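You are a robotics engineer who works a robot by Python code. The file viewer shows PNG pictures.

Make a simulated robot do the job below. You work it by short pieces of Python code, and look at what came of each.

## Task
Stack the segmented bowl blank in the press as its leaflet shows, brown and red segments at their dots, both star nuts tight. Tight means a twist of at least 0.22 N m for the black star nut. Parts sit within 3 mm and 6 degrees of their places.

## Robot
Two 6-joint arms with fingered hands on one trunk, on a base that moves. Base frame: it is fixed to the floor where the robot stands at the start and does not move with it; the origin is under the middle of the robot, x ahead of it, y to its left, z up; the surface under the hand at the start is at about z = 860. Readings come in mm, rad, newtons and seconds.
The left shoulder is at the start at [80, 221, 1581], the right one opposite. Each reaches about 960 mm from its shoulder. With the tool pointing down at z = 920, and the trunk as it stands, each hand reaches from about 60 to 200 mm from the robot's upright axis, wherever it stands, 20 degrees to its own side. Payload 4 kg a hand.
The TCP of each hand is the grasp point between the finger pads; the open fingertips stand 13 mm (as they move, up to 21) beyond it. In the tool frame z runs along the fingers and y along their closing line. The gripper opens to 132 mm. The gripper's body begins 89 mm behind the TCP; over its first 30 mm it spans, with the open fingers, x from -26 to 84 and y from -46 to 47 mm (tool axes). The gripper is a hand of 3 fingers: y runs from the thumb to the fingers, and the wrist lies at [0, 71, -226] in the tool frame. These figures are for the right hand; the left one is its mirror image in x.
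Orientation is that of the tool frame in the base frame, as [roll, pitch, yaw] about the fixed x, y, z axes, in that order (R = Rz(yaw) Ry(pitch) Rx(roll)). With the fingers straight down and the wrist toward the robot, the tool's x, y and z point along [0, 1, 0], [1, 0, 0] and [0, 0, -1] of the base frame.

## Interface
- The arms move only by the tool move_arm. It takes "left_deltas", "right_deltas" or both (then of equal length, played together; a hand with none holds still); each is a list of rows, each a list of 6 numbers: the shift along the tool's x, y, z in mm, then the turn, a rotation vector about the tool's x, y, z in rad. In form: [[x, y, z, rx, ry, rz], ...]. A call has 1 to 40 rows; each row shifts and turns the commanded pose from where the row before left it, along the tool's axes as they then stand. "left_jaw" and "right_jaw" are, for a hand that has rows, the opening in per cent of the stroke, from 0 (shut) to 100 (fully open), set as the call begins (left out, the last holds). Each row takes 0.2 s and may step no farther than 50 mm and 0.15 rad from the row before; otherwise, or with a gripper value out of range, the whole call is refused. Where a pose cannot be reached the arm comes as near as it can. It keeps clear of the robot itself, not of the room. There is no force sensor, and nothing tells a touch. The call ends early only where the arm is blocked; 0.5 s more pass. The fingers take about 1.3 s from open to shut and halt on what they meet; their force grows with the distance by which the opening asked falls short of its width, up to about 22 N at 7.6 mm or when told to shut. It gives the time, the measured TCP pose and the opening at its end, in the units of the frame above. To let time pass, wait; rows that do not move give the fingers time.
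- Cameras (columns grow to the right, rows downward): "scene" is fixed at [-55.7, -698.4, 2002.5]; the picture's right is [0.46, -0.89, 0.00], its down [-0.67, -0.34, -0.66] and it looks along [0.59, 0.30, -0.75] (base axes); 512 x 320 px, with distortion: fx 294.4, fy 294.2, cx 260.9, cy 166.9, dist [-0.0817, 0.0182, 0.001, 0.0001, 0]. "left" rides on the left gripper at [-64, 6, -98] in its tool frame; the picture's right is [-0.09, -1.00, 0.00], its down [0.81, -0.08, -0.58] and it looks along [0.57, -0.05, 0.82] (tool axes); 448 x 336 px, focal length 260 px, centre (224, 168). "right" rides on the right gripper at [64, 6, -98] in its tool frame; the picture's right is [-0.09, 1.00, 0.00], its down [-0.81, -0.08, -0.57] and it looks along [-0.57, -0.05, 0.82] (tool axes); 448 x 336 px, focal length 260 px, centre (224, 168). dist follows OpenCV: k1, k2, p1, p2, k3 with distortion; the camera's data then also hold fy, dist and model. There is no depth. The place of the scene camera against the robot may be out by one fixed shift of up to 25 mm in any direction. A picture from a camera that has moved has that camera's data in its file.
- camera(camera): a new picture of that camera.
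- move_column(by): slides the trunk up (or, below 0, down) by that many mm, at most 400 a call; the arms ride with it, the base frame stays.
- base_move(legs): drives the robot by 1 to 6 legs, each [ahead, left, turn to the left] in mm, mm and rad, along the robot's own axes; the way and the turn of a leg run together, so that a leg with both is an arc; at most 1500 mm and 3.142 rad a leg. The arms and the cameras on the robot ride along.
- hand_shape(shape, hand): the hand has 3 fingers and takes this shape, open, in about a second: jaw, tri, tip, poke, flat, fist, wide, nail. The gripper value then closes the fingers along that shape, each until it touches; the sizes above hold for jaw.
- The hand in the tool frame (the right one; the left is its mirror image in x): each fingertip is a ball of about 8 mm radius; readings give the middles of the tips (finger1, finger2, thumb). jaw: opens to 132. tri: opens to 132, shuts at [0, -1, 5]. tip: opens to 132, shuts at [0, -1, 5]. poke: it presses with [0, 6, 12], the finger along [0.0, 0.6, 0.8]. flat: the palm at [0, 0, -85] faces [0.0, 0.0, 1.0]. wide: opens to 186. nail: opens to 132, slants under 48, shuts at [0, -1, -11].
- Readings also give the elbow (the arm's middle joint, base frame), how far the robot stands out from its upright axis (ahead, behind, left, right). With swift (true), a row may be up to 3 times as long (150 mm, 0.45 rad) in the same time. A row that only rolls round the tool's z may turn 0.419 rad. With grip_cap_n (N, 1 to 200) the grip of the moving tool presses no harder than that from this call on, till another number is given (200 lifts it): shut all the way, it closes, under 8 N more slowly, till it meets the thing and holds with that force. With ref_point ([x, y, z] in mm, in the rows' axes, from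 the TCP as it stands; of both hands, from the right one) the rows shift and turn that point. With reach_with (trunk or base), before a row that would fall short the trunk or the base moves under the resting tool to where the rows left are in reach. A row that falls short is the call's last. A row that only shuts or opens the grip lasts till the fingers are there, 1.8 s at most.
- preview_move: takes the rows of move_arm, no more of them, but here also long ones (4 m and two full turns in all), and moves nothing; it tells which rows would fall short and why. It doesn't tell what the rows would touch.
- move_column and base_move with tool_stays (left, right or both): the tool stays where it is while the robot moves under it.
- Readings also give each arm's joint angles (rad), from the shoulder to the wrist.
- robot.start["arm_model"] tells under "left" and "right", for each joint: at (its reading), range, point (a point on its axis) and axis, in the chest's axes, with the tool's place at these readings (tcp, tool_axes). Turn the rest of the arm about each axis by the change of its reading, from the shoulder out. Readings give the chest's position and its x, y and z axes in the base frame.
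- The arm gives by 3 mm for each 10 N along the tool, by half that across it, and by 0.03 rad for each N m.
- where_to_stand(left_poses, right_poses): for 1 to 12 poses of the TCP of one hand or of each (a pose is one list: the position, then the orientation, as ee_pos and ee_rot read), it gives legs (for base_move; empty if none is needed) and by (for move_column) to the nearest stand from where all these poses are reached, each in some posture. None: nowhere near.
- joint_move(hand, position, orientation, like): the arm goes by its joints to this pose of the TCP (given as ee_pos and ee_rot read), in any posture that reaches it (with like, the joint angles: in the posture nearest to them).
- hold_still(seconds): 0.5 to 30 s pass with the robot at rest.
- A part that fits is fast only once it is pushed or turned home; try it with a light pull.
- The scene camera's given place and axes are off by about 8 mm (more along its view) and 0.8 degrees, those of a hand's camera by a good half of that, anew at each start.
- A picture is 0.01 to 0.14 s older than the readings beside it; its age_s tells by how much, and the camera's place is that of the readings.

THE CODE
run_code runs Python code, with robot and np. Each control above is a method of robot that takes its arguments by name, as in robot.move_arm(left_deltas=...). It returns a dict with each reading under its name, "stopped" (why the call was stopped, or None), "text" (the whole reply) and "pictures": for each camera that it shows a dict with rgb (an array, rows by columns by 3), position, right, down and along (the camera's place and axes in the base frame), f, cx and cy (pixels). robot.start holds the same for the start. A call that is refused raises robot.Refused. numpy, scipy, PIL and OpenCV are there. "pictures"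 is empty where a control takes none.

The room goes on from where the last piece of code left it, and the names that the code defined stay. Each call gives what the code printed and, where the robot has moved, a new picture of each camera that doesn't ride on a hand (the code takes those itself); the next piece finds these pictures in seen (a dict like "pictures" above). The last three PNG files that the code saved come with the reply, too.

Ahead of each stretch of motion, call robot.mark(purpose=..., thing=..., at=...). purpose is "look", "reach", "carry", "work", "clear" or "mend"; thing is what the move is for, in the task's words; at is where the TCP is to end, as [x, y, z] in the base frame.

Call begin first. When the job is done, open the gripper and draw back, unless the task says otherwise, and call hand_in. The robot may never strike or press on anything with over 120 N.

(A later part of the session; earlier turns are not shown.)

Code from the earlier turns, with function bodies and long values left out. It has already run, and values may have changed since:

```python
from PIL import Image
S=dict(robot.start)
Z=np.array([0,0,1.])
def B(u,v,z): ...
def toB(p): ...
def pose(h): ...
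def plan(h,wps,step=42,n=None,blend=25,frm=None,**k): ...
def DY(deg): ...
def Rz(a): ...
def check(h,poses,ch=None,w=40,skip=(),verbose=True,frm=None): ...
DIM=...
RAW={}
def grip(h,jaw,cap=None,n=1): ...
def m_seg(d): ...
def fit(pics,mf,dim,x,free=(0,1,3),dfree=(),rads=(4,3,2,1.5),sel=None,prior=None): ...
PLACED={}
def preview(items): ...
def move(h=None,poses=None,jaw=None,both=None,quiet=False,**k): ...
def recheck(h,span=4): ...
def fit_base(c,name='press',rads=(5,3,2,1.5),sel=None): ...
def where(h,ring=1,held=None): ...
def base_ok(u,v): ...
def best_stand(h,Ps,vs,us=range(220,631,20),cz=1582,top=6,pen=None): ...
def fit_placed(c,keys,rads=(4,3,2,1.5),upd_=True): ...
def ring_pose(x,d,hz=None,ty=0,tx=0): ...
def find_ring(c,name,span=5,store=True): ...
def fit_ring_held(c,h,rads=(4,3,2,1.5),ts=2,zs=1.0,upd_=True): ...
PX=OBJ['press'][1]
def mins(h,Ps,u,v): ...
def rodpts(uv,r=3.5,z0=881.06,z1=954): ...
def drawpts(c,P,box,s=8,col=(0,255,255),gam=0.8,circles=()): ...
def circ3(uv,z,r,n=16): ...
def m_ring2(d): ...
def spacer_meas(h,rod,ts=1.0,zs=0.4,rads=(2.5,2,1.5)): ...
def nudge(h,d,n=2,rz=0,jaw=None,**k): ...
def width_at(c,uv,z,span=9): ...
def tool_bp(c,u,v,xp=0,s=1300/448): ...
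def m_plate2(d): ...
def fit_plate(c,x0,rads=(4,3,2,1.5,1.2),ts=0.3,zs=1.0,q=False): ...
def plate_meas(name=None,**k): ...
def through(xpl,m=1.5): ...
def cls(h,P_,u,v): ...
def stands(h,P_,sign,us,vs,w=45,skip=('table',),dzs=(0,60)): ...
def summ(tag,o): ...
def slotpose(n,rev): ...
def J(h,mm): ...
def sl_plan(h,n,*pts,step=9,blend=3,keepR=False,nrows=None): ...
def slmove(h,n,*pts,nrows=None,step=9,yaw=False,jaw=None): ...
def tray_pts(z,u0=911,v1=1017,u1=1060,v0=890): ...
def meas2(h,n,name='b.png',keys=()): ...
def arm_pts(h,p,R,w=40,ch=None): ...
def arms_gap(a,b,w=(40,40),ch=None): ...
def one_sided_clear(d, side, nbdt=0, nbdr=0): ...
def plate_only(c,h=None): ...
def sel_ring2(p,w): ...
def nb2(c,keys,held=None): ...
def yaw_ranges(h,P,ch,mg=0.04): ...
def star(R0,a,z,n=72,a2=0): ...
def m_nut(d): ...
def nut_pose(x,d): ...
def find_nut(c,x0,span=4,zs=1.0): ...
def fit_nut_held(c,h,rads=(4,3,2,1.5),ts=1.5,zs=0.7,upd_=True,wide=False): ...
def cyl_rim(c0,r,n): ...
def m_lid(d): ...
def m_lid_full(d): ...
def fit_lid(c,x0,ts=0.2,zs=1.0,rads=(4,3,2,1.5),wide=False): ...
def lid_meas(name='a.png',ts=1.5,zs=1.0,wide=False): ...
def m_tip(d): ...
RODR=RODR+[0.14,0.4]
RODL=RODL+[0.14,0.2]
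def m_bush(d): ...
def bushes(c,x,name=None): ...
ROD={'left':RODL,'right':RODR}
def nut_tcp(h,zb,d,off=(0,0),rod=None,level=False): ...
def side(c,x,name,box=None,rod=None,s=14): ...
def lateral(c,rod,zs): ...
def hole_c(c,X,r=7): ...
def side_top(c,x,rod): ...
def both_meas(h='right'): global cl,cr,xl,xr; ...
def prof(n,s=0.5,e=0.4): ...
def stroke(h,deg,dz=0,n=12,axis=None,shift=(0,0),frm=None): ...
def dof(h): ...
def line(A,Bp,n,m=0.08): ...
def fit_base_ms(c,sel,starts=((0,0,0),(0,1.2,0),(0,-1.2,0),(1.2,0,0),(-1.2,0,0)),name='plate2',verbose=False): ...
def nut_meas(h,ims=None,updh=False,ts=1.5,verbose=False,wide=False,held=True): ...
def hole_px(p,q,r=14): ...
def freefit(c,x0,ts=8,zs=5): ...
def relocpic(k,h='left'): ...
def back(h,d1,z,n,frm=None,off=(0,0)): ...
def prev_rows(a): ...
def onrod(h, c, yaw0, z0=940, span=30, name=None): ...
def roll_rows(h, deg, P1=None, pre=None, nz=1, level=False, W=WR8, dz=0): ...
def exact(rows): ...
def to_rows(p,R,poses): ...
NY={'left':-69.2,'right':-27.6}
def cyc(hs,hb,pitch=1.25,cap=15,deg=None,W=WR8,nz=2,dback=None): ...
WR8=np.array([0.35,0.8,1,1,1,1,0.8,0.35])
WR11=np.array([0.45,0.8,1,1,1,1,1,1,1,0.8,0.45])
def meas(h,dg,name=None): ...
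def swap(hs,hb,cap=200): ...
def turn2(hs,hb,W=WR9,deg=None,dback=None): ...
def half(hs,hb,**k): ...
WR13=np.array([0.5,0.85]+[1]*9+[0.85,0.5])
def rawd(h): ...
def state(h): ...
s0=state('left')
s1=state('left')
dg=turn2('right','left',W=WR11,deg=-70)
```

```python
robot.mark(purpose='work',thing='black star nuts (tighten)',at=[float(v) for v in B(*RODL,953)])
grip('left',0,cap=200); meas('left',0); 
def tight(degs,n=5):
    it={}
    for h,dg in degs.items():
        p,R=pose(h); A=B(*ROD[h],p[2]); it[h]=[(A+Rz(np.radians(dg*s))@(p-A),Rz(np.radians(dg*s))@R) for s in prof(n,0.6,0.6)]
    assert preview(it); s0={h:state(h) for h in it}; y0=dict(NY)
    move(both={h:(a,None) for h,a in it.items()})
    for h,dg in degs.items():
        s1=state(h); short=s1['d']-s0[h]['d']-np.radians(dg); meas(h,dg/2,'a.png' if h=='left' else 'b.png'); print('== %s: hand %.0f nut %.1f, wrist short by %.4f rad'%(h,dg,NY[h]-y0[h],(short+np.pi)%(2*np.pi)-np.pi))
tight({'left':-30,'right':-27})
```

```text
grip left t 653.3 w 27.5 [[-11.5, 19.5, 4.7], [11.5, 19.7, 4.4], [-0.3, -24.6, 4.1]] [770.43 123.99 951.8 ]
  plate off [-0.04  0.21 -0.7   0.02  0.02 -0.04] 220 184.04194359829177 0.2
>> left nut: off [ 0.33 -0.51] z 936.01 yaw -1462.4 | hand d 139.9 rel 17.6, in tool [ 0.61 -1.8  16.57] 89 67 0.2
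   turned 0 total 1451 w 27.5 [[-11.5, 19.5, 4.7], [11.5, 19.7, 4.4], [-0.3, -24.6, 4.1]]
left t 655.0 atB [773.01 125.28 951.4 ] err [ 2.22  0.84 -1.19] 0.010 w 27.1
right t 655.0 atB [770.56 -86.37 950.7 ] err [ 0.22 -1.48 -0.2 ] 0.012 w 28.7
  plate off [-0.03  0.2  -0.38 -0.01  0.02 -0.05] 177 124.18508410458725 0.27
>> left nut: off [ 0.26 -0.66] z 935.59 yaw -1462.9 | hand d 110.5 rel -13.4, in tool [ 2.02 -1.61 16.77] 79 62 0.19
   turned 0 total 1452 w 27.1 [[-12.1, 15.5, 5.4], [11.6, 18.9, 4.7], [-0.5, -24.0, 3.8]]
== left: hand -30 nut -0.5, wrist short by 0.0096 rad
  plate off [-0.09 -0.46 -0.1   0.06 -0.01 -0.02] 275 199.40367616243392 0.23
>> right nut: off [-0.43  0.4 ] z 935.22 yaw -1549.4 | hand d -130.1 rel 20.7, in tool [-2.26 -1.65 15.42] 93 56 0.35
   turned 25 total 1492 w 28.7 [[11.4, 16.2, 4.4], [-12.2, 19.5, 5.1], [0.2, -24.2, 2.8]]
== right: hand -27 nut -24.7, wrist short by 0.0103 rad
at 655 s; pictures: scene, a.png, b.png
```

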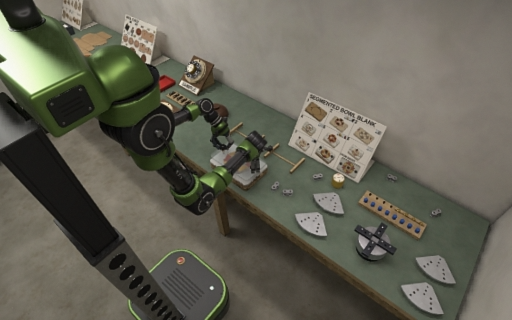

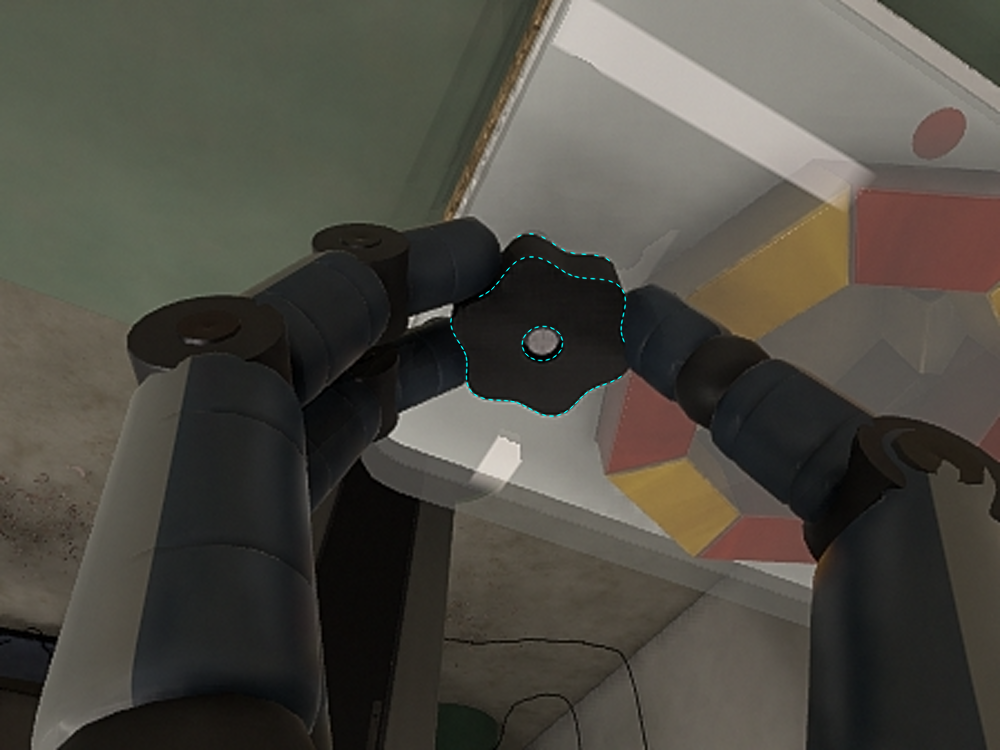

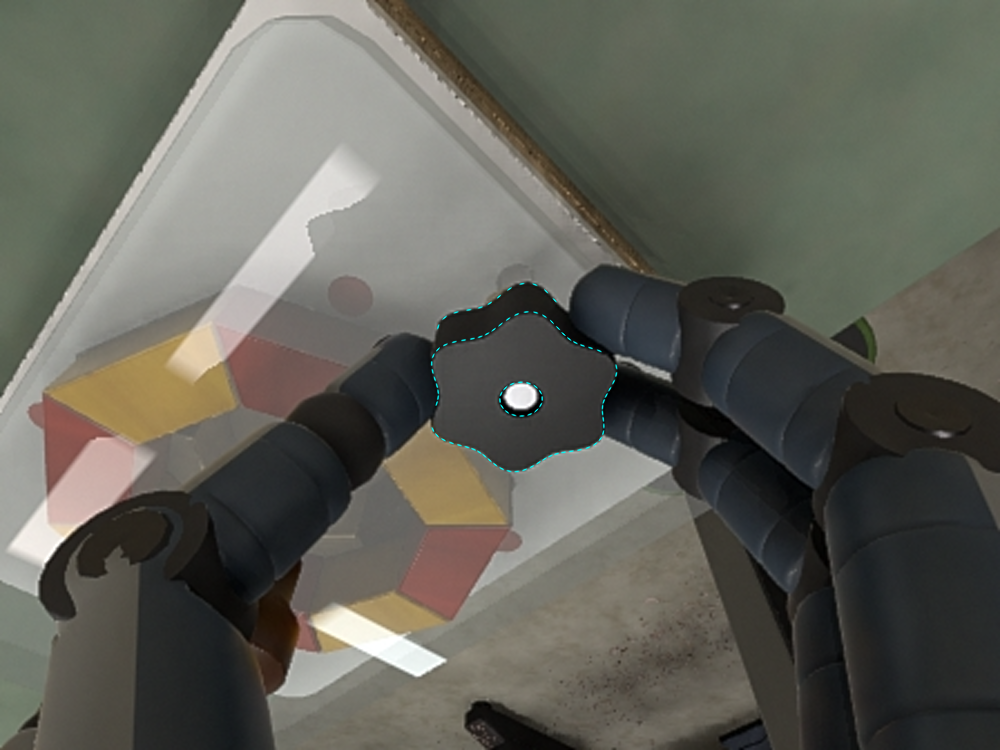

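```python
tight({'left':-27,'right':-27})
print(state('left'),state('right'))
```

```text
left t 656.7 atB [773.22 122.46 953.  ] err [ 0.37 -1.33  0.63] 0.020 w 28.4
right t 656.7 atB [769.89 -86.11 950.4 ] err [ 0.01 -0.83 -0.25] 0.002 w 28.5
  plate off [-1.06 -0.16  0.27  0.01 -0.   -0.01] 99 51.94015061311437 0.29
>> left nut: off [-0.03 -0.46] z 935.44 yaw -1471.4 | hand d 84.6 rel 4.0, in tool [ 4.17 -0.77 16.85] 82 59 0.21
   turned 9 total 1460 w 28.4 [[-12.4, 15.7, 3.8], [12.0, 20.2, 5.1], [-0.5, -24.0, 3.8]]
== left: hand -27 nut -8.5, wrist short by 0.0190 rad
  plate off [ 0.44  0.68  0.15  0.13 -0.05 -0.04] 200 123.68209048709987 0.3
>> right nut: off [-0.12  0.61] z 935.17 yaw -1571.7 | hand d -157.2 rel 25.5, in tool [-3.47 -2.91 15.41] 96 61 0.4
   turned 22 total 1515 w 28.5 [[12.2, 14.2, 4.0], [-12.2, 19.5, 5.1], [0.5, -24.9, 3.1]]
== right: hand -27 nut -22.4, wrist short by 0.0002 rad
{'d': np.float64(1.4763656811626604), 'q': array([-0.15,  0.35,  0.  ,  1.15,  0.7 , -1.49,  1.54]), 'p': array([773.22, 122.46, 953.  ])} {'d': np.float64(-2.740626614394986), 'q': array([-0.15,  0.09,  0.  ,  1.5 ,  0.17, -0.9 ,  2.86]), 'p': array([769.89, -86.11, 950.4 ])}
at 657 s; pictures: scene, a.png, b.png
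```

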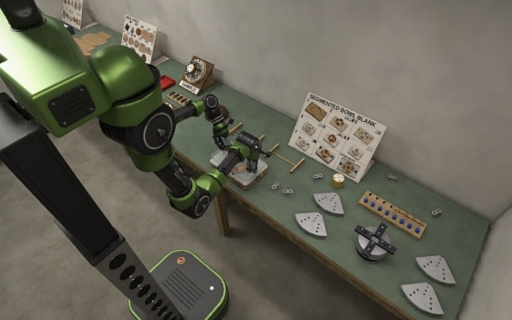

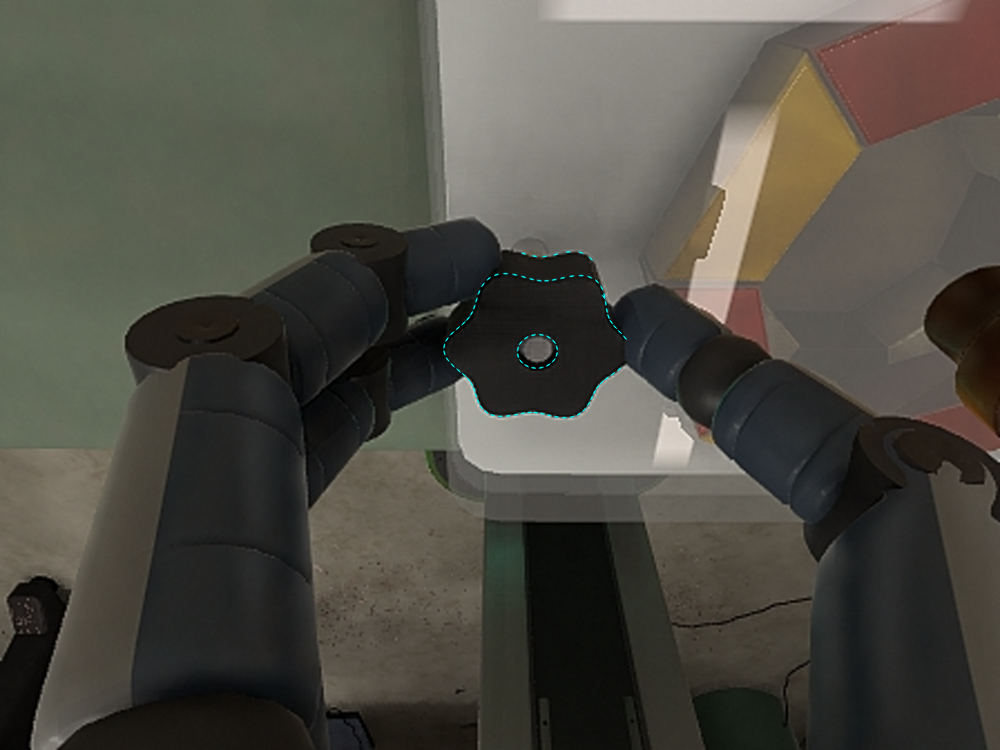

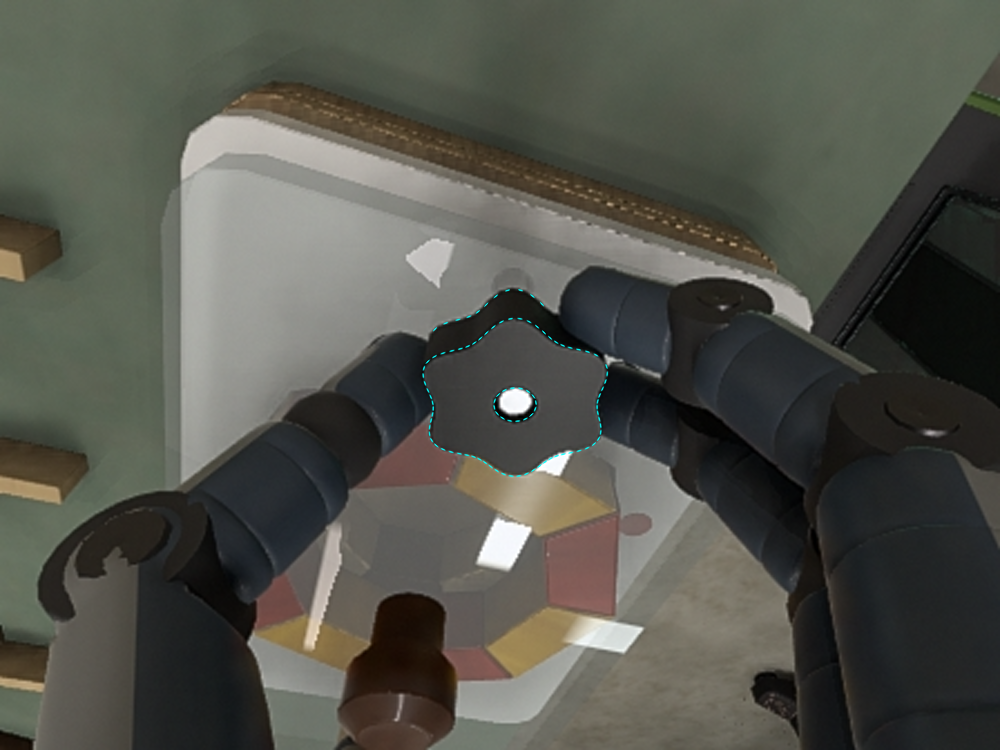

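```python
np.set_printoptions(precision=3,suppress=True)
robot.mark(purpose='work',thing='black star nut (right rod, tighten)',at=[float(v) for v in B(*RODR,952)])
s0=state('right'); grip('right',J('right',52)); s1=state('right'); print('right spring',s1['d']-s0['d'],s1['q']-s0['q'],s1['p']-s0['p'])
meas('right',0)
d1=(NY['right']+15-(-57)+30)%60-30-57
b=roll_rows('right',d1-dof('right'),P1=B(*RODR,952.3),nz=0,level=True,W=WR8)
assert preview({'right':b}) and arms_gap([pose('left')]*len(b),b,(50,50)).min()>25
move('right',b); grip('right',0,cap=200); meas('right',0,'b.png');
```

```text
grip right t 658.8 w 53.1 [[11.6, 34.3, 5.7], [-12.1, 33.8, 4.6], [-0.1, -35.5, 4.4]] [764.389 -83.024 951.7  ]
right spring -0.014008333858261945 [-0.009 -0.003  0.     0.007 -0.011 -0.002  0.028] [-5.498  3.083  1.3  ]
  plate off [-0.61  -0.133 -0.051  0.046  0.007 -0.009] 237 160.25700723662638 0.24
>> right nut: off [0.091 0.28 ] z 935.30 yaw -1570.5 | hand d -157.9 rel 27.3, in tool [ 2.522 -3.76  15.896] 100 60 0.35
   turned -1 total 1513 w 53.1 [[11.6, 34.3, 5.7], [-12.1, 33.8, 4.6], [-0.1, -35.5, 4.4]]
right t 660.9 atB [771.232 -83.863 954.1  ] err [ 0.459 -0.675  1.8  ] 0.002 w 53.1
grip right t 662.5 w 30.0 [[11.7, 20.7, 5.4], [-11.6, 21.5, 5.3], [-0.2, -25.0, 3.9]] [771.102 -84.199 954.5  ]
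  plate off [-0.497 -0.114  0.209  0.005  0.015  0.026] 121 82.86086970792961 0.27
>> right nut: off [-0.168 -0.155] z 935.11 yaw -1570.6 | hand d -55.7 rel -15.0, in tool [-0.23  -0.378 18.429] 80 63 0.18
   turned 0 total 1514 w 30.0 [[11.7, 20.7, 5.4], [-11.6, 21.5, 5.3], [-0.2, -25.0, 3.9]]
at 663 s; pictures: scene, b.png
```

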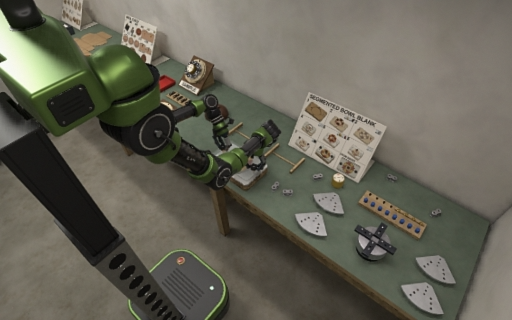

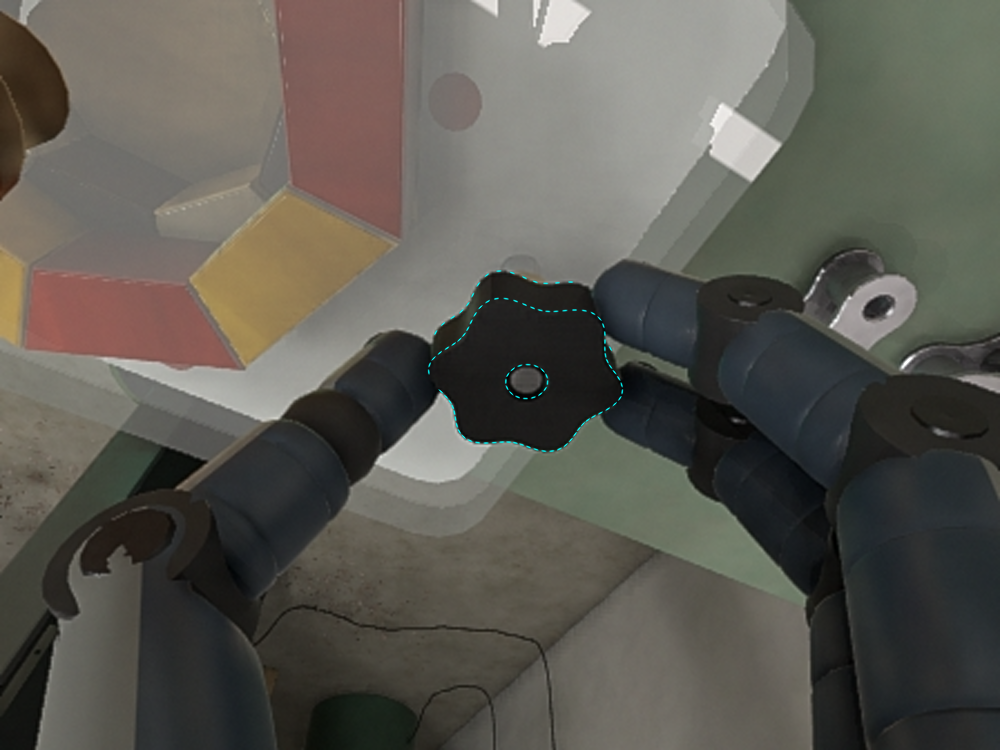

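```python
tight({'right':-35},n=6)
```

```text
right t 664.3 atB [768.814 -82.657 952.6  ] err [-1.983  0.922 -0.937] 0.028 w 29.3
  plate off [-0.041 -0.356  0.374  0.017  0.008  0.024] 116 62.988427165129224 0.43
>> right nut: off [-0.153 -0.088] z 935.24 yaw -1590.5 | hand d -89.2 rel -1.3, in tool [ 2.468  1.073 16.806] 80 66 0.23
   turned 20 total 1533 w 29.3 [[11.7, 20.7, 5.4], [-11.4, 18.0, 4.0], [0.4, -22.5, 3.2]]
== right: hand -35 nut -19.8, wrist short by 0.0268 rad
at 664 s; pictures: scene, b.png
```

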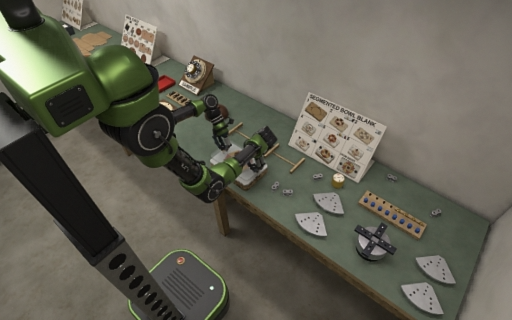

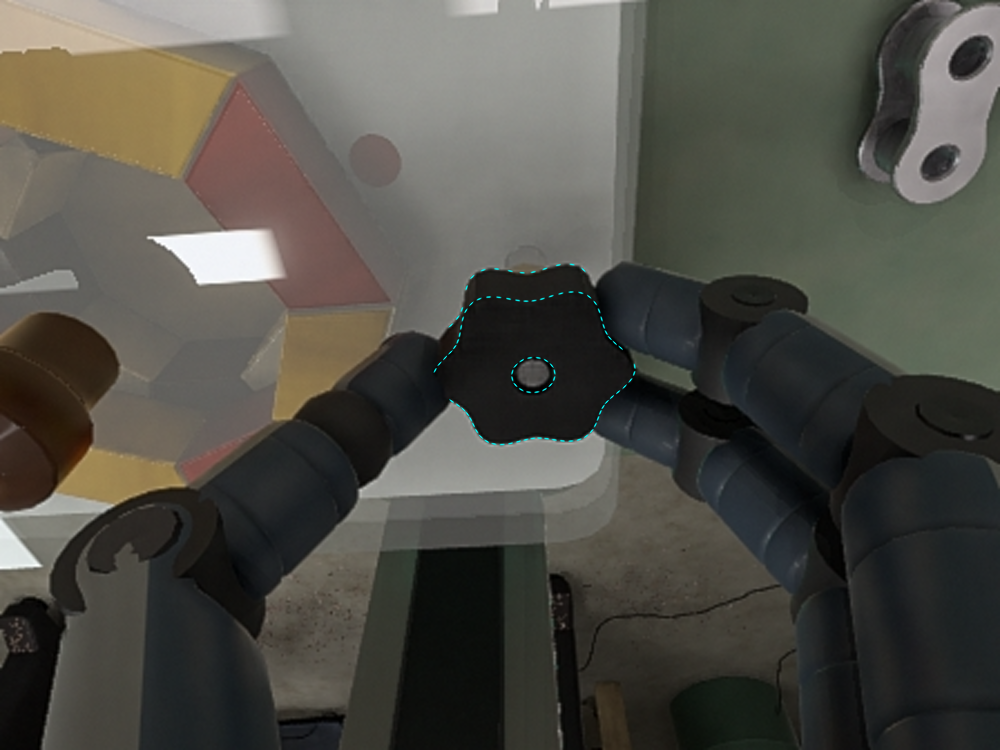

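```python
robot.mark(purpose='work',thing='black star nuts (tighten)',at=[float(v) for v in B(*RODR,952.5)])
nut_meas('left',None,held=False)
tight({'left':-22,'right':-28},n=5)
```

```text
plate off [-0.532  0.69   0.449  0.023  0.011 -0.003] 102 60.80678635018751 0.34
left t 665.8 atB [769.45  123.773 951.9  ] err [-5.195  1.663 -0.475] 0.010 w 27.3
right t 665.8 atB [771.58  -83.581 951.8  ] err [ 2.601 -2.373 -0.262] 0.020 w 28.4
  plate off [-0.082 -1.069 -0.172  0.042  0.014 -0.007] 114 64.99641874417966 0.25
>> left nut: off [-0.441 -0.102] z 934.70 yaw -1472.7 | hand d 61.8 rel 25.5, in tool [-1.451 -1.89  17.752] 89 49 0.47
   turned 1 total 1462 w 27.3 [[-12.2, 19.0, 5.5], [11.9, 15.3, 3.4], [-0.5, -23.7, 3.4]]
== left: hand -22 nut -1.3, wrist short by -0.0060 rad
  plate off [-0.604 -0.032 -0.751 -0.018 -0.016  0.006] 216 139.5347106820274 0.29
>> right nut: off [-0.378  0.27 ] z 935.20 yaw -1600.4 | hand d -118.2 rel 17.8, in tool [-1.825  0.675 17.282] 87 50 0.38
   turned 10 total 1543 w 28.4 [[12.0, 20.2, 5.0], [-12.3, 20.5, 4.6], [-0.1, -21.5, 2.8]]
== right: hand -28 nut -10.0, wrist short by -0.0193 rad
at 666 s; pictures: scene, a.png, b.png
```

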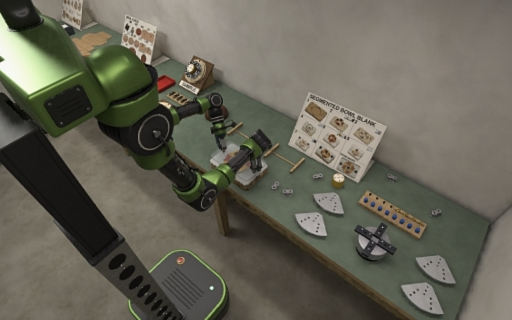

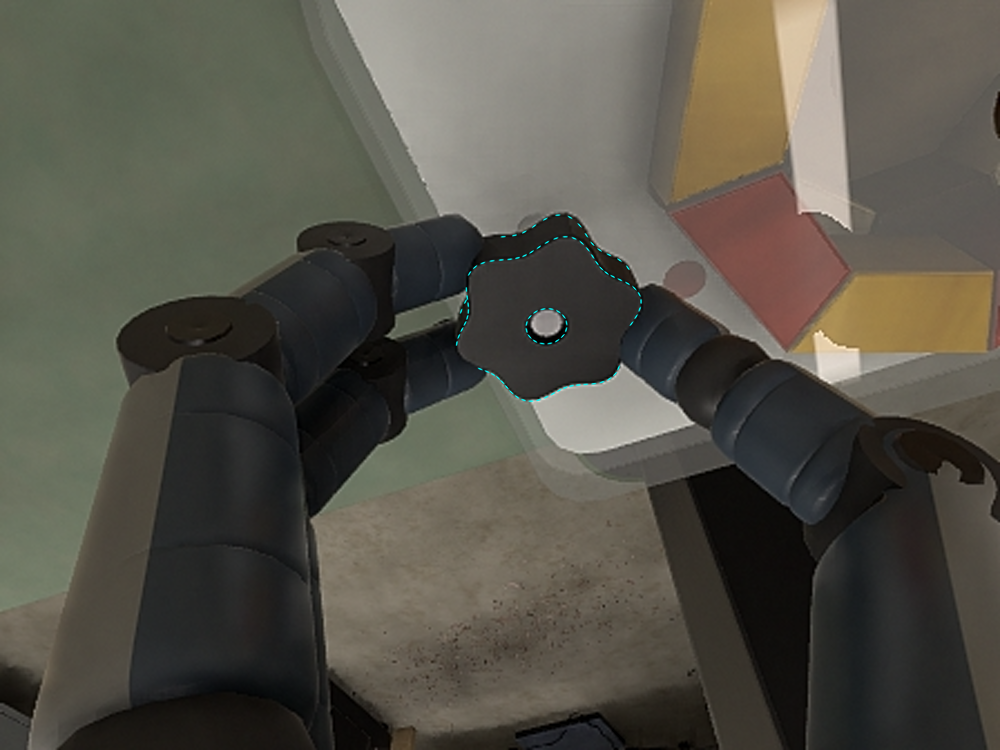

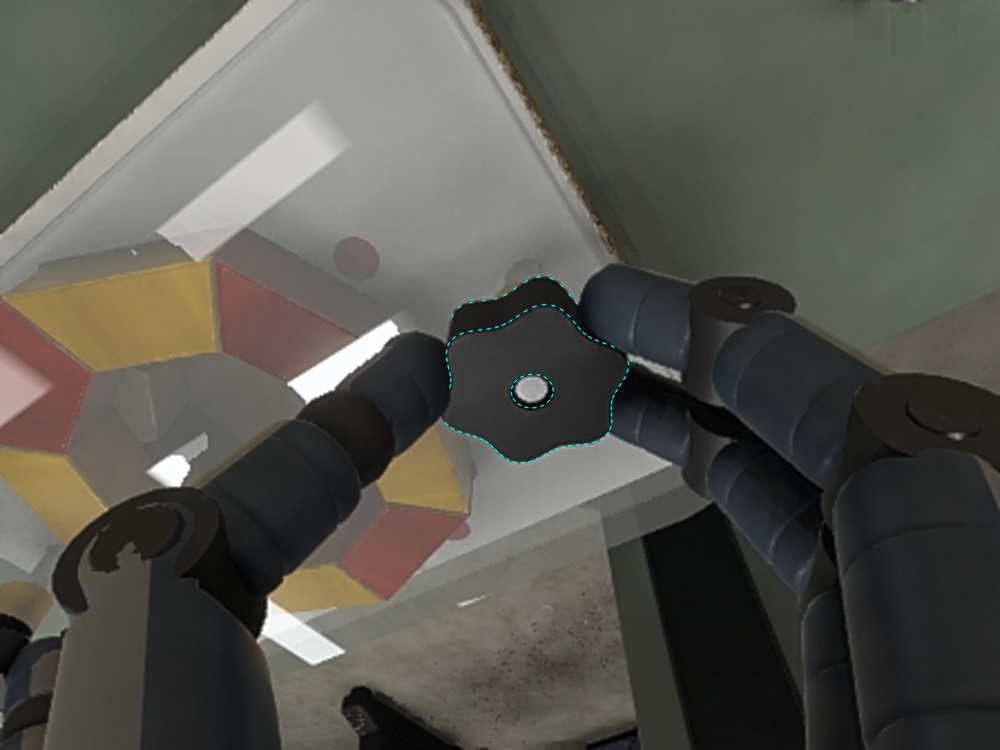

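```python
robot.mark(purpose='work',thing='black star nut (right rod, tighten)',at=[float(v) for v in B(*RODR,952)])
p,R=pose('right'); A=B(*RODR,p[2]); a=[(A+Rz(np.radians(-36*s))@(p-A),Rz(np.radians(-36*s))@R) for s in prof(6,0.6,0.6)]
al=[pose('left')]*len(a); assert preview({'right':a}); s0={h:state(h) for h in ('left','right')}; y0=dict(NY)
move(both={'right':(a,None),'left':(al,J('left',54))})
s1=state('left'); print('left spring',s1['d']-s0['left']['d'],s1['q']-s0['left']['q'],s1['p']-s0['left']['p'])
print('right short',state('right')['d']-s0['right']['d']+np.radians(36))
meas('right',-15,'b.png'); meas('left',0,'a.png');
```

```text
right t 668.4 atB [775.806 -91.555 953.8  ] err [ 3.856 -7.442  1.31 ] 0.010 w 26.5
left t 668.4 atB [770.642 123.013 952.4  ] err [ 0.739 -2.472 -0.044] 0.009 w 53.9
left spring -0.00900414856662568 [ 0.002  0.002  0.    -0.002 -0.002 -0.006 -0.01 ] [ 1.193 -0.76   0.5  ]
right short -0.0007068030211057064
  plate off [-0.531 -0.523 -0.102  0.065 -0.023 -0.008] 171 117.5733460842157 0.24
>> right nut: off [-0.064  0.474] z 935.28 yaw -1603.6 | hand d -154.4 rel -9.2, in tool [-10.093   1.232  17.905] 76 51 0.35
   turned 3 total 1546 w 26.5 [[11.7, 9.9, 3.3], [-11.9, 25.3, 6.6], [-0.5, -19.6, 1.9]]
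  plate off [-0.992  0.561  0.005  0.037  0.013 -0.01 ] 130 58.05015404297763 0.26
>> left nut: off [-0.201 -0.249] z 935.05 yaw -1473.5 | hand d 61.2 rel 25.3, in tool [ 0.582 -1.18  17.141] 102 56 0.39
   turned 1 total 1462 w 53.9 [[-11.9, 34.9, 5.4], [12.2, 35.3, 4.7], [-0.3, -36.2, 4.1]]
at 668 s; pictures: scene, b.png, a.png
```

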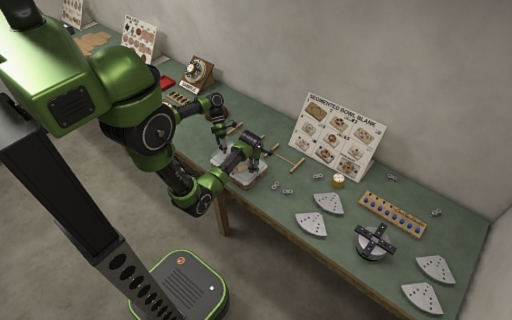

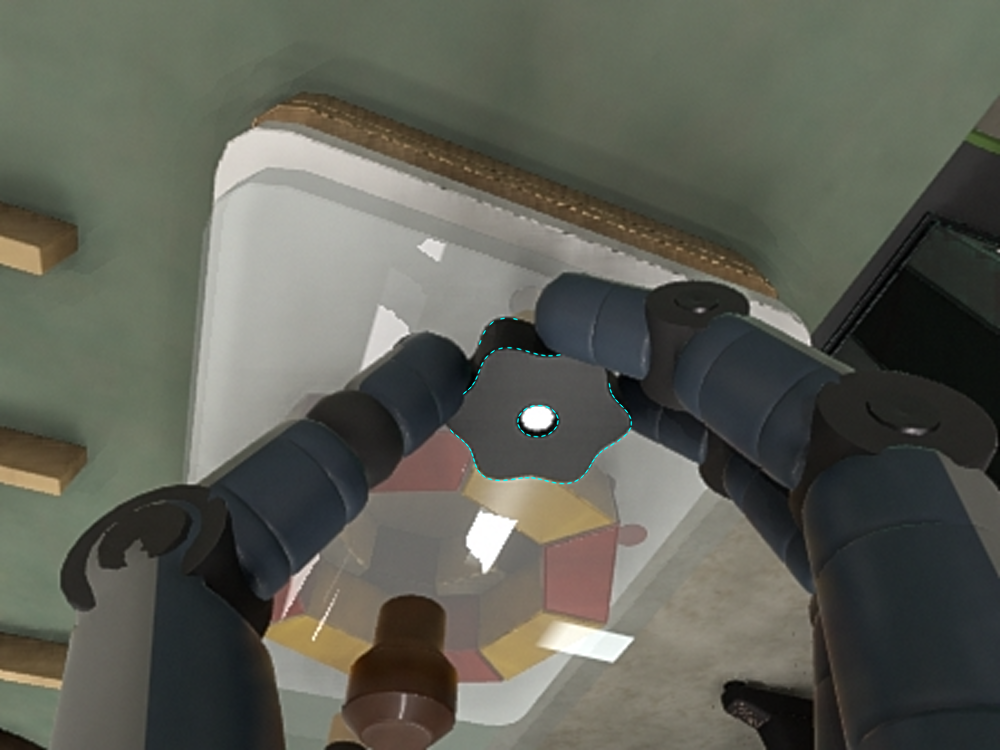

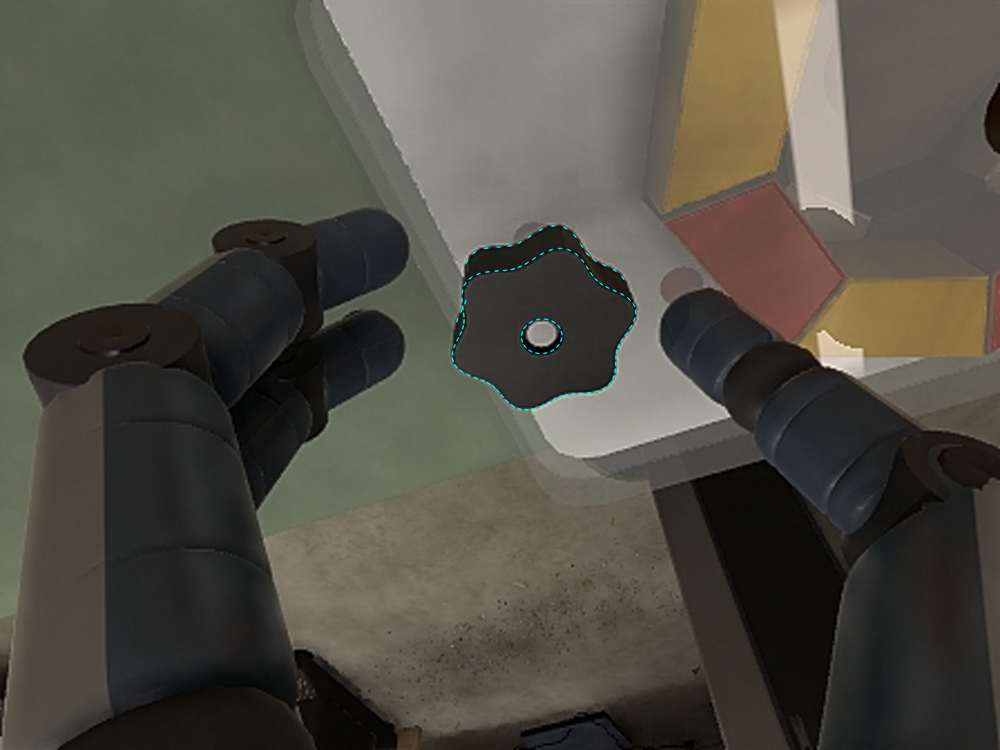

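```python
PL=(B(725,165,1075),DY(135)); PR=(B(725,-125,1075),DY(-140))
robot.mark(purpose='clear',thing='black star nuts',at=[float(v) for v in PR[0]])
grip('right',J('right',56)); meas('right',0,'b.png')
pl,Rl=pose('left'); pr,Rr=pose('right')
wl=[(pl+35*Z,Rl),PL]; wr=[(pr+35*Z,Rr),PR]
a=plan('left',wl,n=14,blend=30,start=0.35,end=0.25); b=plan('right',wr,n=14,blend=30,start=0.35,end=0.25)
print(check('left',a,w=54,skip=('rodL','plate2')),check('right',b,w=56,skip=('rodR','plate2')),arms_gap(a,b,(54,56)))
print(np.abs(to_rows(pl,Rl,a)).max(0),[toB(q[0]) for q in a[:5]],[toB(q[0]) for q in b[:7]])
```

```text
grip right t 670.0 w 57.0 [[11.9, 36.7, 4.9], [-12.2, 36.3, 5.5], [0.1, -36.1, 4.2]] [772.35 -83.82 952.6 ]
  plate off [ 0.299 -0.38   0.359  0.038 -0.026  0.025] 220 164.231134095828 0.27
>> right nut: off [-0.078  0.284] z 935.44 yaw -1602.8 | hand d -154.7 rel -8.0, in tool [-0.29   1.628 17.312] 103 53 0.48
   turned -1 total 1546 w 57.0 [[11.9, 36.7, 4.9], [-12.2, 36.3, 5.5], [0.1, -36.1, 4.2]]
left rows 14 dq 0.12 margin 0.23 clear 40 ('knob', 26, 0) q [-0.13, 0.09, 1.86, 0.43, -1.38, 2.5]
right rows 14 dq 0.04 margin 0.19 clear 61 ('knob', 26, 0) q [-0.01, 0.03, 1.92, 0.41, -1.38, 2.53]
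True True [121. 118. 119. 123. 128. 134. 139. 145. 152. 161. 170. 179. 185. 188.]
[ 5.333  5.172 22.707  0.     0.     0.117] [array([770.632, 124.445, 966.643]), array([769.209, 125.71 , 989.344]), array([765.058, 129.4  , 998.628]), array([ 760.906,  133.089, 1006.543]), array([ 756.755,  136.778, 1014.457])] [array([772.347, -82.501, 956.992]), array([772.347, -82.501, 965.481]), array([772.266, -82.574, 977.605]), array([769.623, -84.946, 989.098]), array([765.284, -88.841, 999.687]), array([ 760.307,  -93.308, 1009.791]), array([ 755.041,  -98.034, 1019.639])]
at 670 s; pictures: scene, b.png
```

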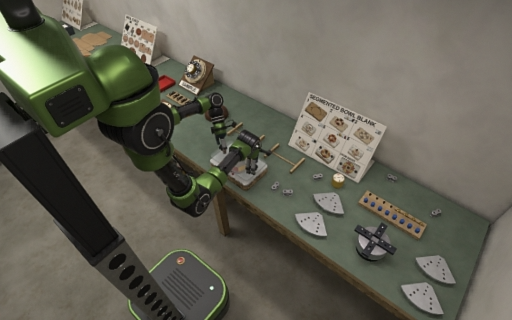

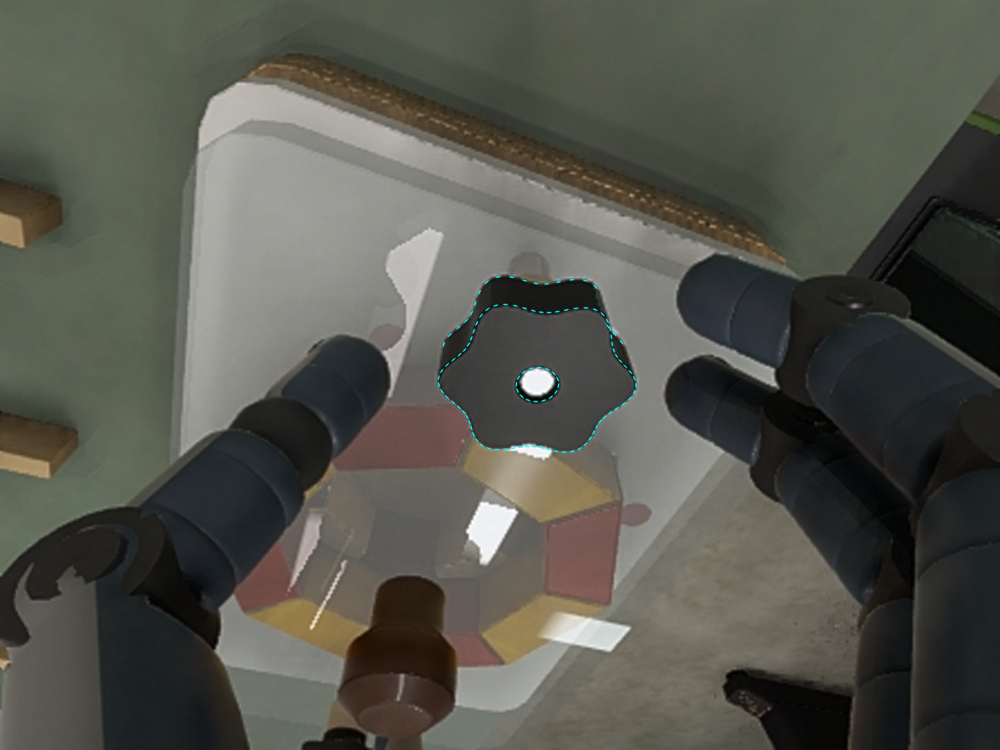

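```python
assert preview({'left':a,'right':b})
move(both={'left':(a,None),'right':(b,None)})
cl,_=nut_meas('left','a.png',held=False); cr,_=nut_meas('right','b.png',held=False)
Image.fromarray(np.hstack([np.array(Image.fromarray(np.array(c['rgb'])).resize((896,672),Image.LANCZOS)) for c in (cl,cr)])).save('c.png')
```

```text
left t 674.0 atB [ 724.208  164.753 1073.4  ] err [-0.792 -0.247 -1.6  ] 0.006 w 53.9
right t 674.0 atB [ 724.789 -124.785 1073.8  ] err [-0.211  0.215 -1.2  ] 0.003 w 56.5
  plate off [-0.026  0.889 -0.376  0.058  0.022 -0.002] 369 280.5520343071892 0.16
  plate off [-0.16  -0.185  0.076  0.046 -0.025  0.001] 338 271.5825437894086 0.21
at 674 s; pictures: scene, a.png, b.png, c.png
```

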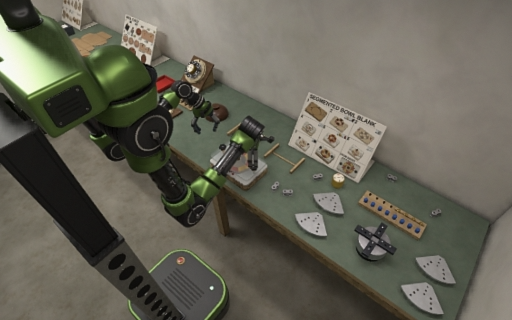

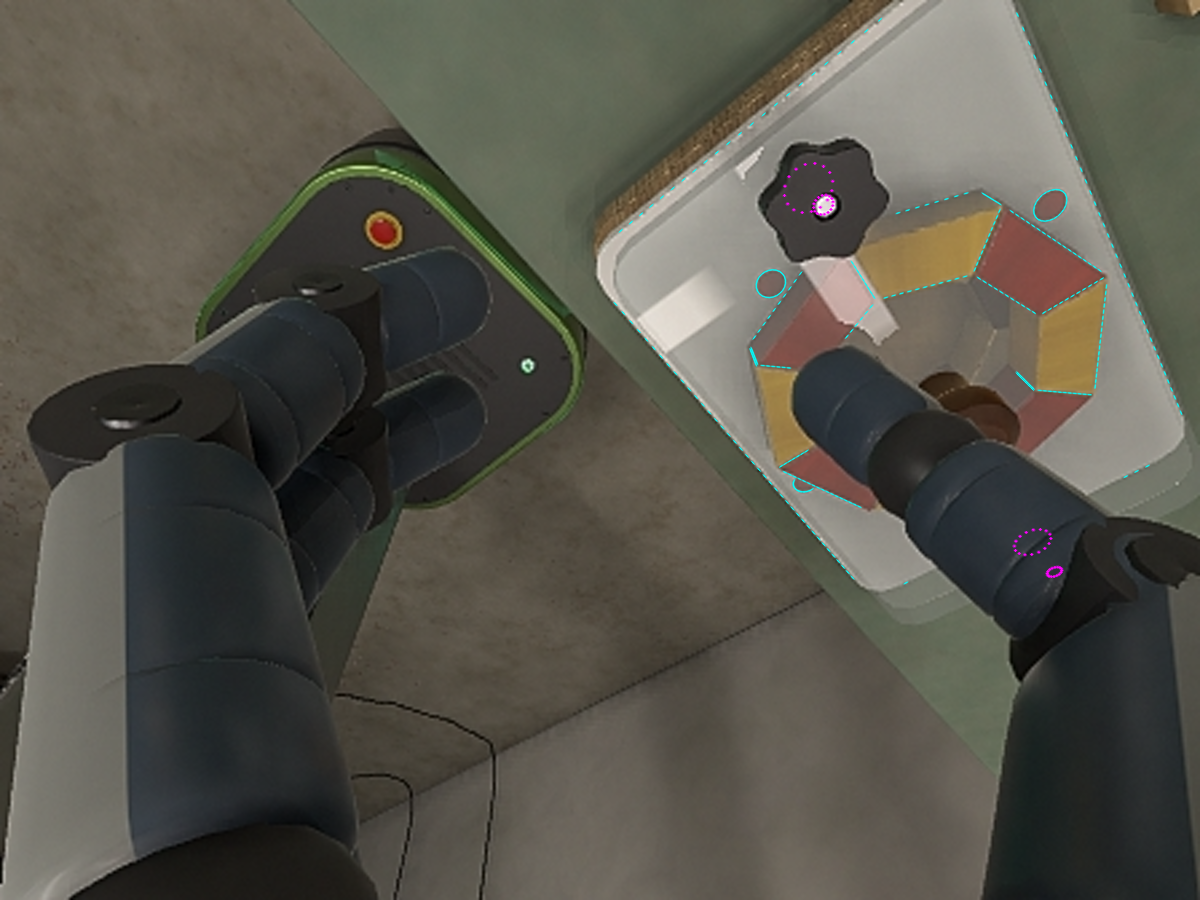

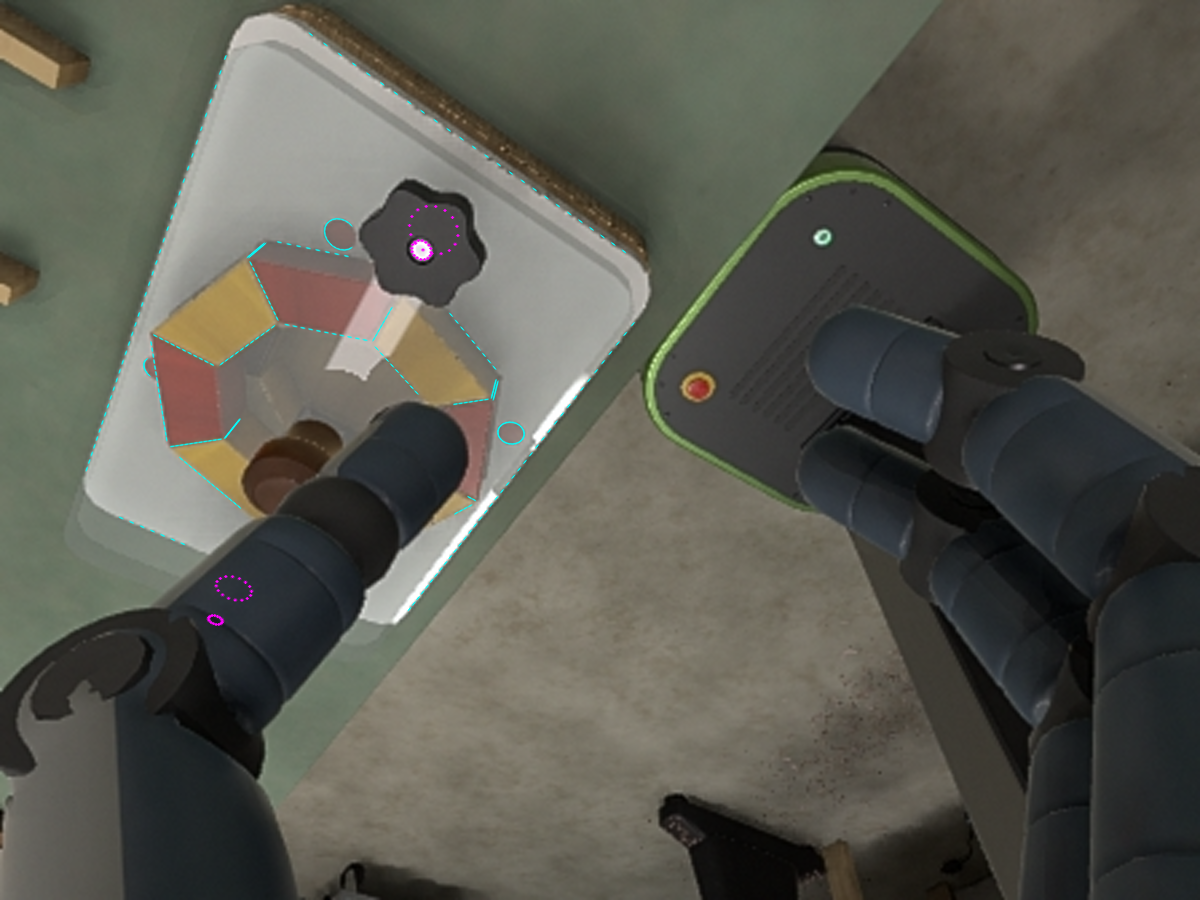

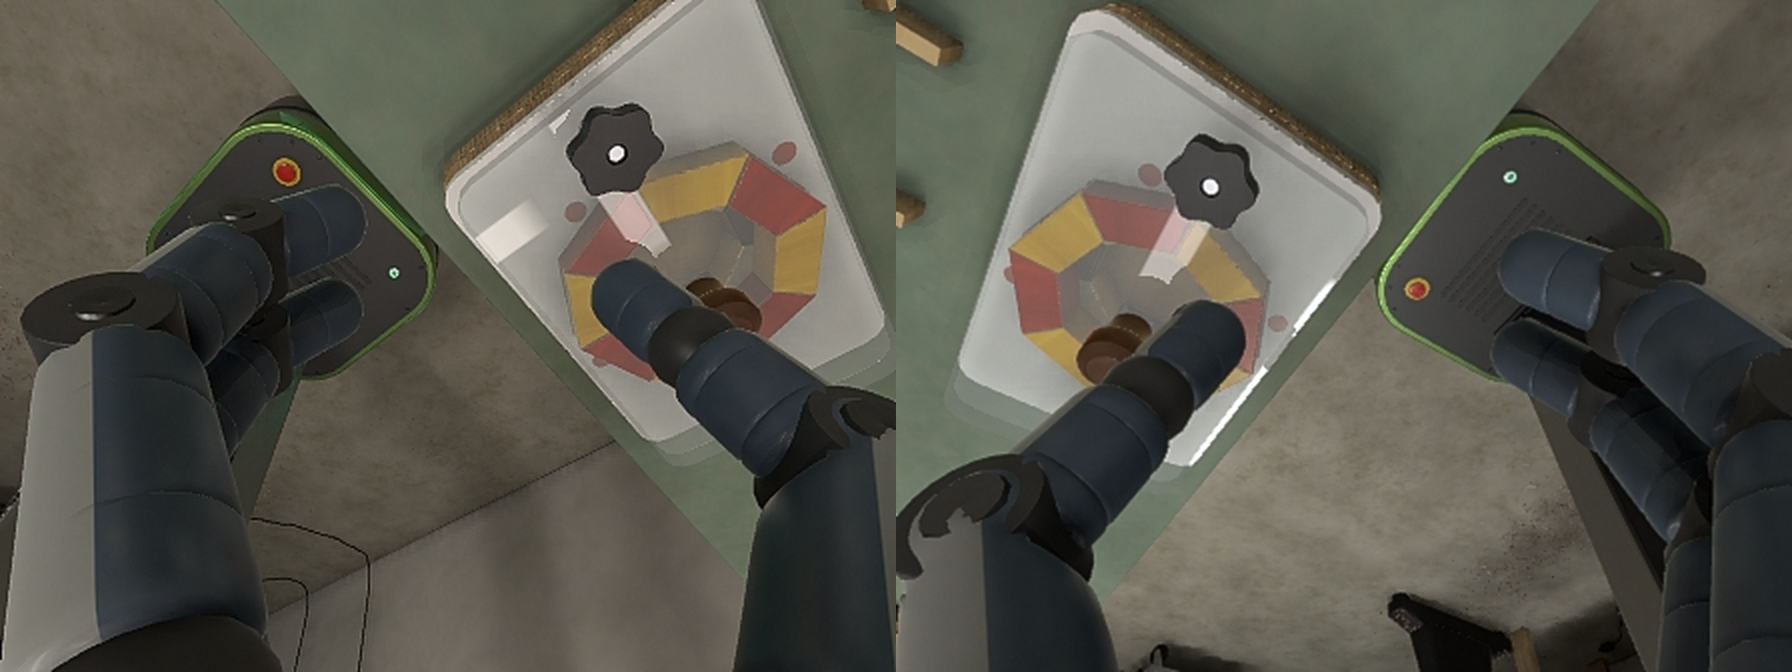

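```python
sp=np.array([B(PX[0],PX[1],945),B(PX[0],PX[1],963),B(*RODL,950),B(*RODR,950)]); sr=np.array([13,19,21,21])
def selk(p,w):
    o=p['position']; d=w[0]-o; d/=np.linalg.norm(d,axis=1)[:,None]; v=sp-o; tt=d@v.T; return ~((((v*v).sum(1)[None]-tt*tt)<sr**2)).any(1)
for k,x0 in PLACED.items():
    if k[0]!=2: continue
    x,_,i=fit([cl,cr],m_seg,DIM['D2'],np.array(x0[:4],float),(0,1,3),rads=(2,1.5),sel=selk,prior=lambda y:np.r_[(y[:2]-x0[:2])/2,(y[3]-x0[3])/3])
    r=x[:2]-PX[:2]; print(k,'change',np.round(x-x0[:4],2),'r %.1f az %.1f yaw %.1f'%(np.hypot(*r),np.degrees(np.arctan2(r[1],r[0])),x[3]),i['n'],i['inl'])
s0=np.array(robot.start['pictures']['scene']['rgb']); s1=np.array(robot.camera(camera='scene')['pictures']['scene']['rgb'])
Image.fromarray(np.vstack([s0,s1])).resize((1024,1280),Image.LANCZOS).save('a.png')
```

```text
(2, 337.5) change [-0.01 -0.19  0.   -0.21] r 54.7 az -23.2 yaw 337.4 123 113
(2, 292.5) change [ 0.7  -0.16  0.    0.54] r 55.2 az -67.1 yaw 292.9 77 56
(2, 22.5) change [-0.16  0.01  0.   -0.18] r 54.1 az 21.9 yaw 21.9 101 57
(2, 202.5) change [-0.09  0.79  0.   -0.21] r 54.2 az -159.0 yaw 202.3 30 27
(2, 67.5) change [-0.27 -0.21  0.   -1.  ] r 53.8 az 67.0 yaw 66.3 79 66
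(2, 112.5) change [ 1.6  -2.57  0.    0.21] r 51.2 az 111.9 yaw 112.5 32 15
(2, 157.5) change [-0.48  0.53  0.    0.58] r 55.2 az 157.2 yaw 158.1 51 38
(2, 247.5) change [ 0.66 -0.34  0.   -0.59] r 53.7 az -111.6 yaw -113.4 41 33
at 674 s; pictures: a.png
```

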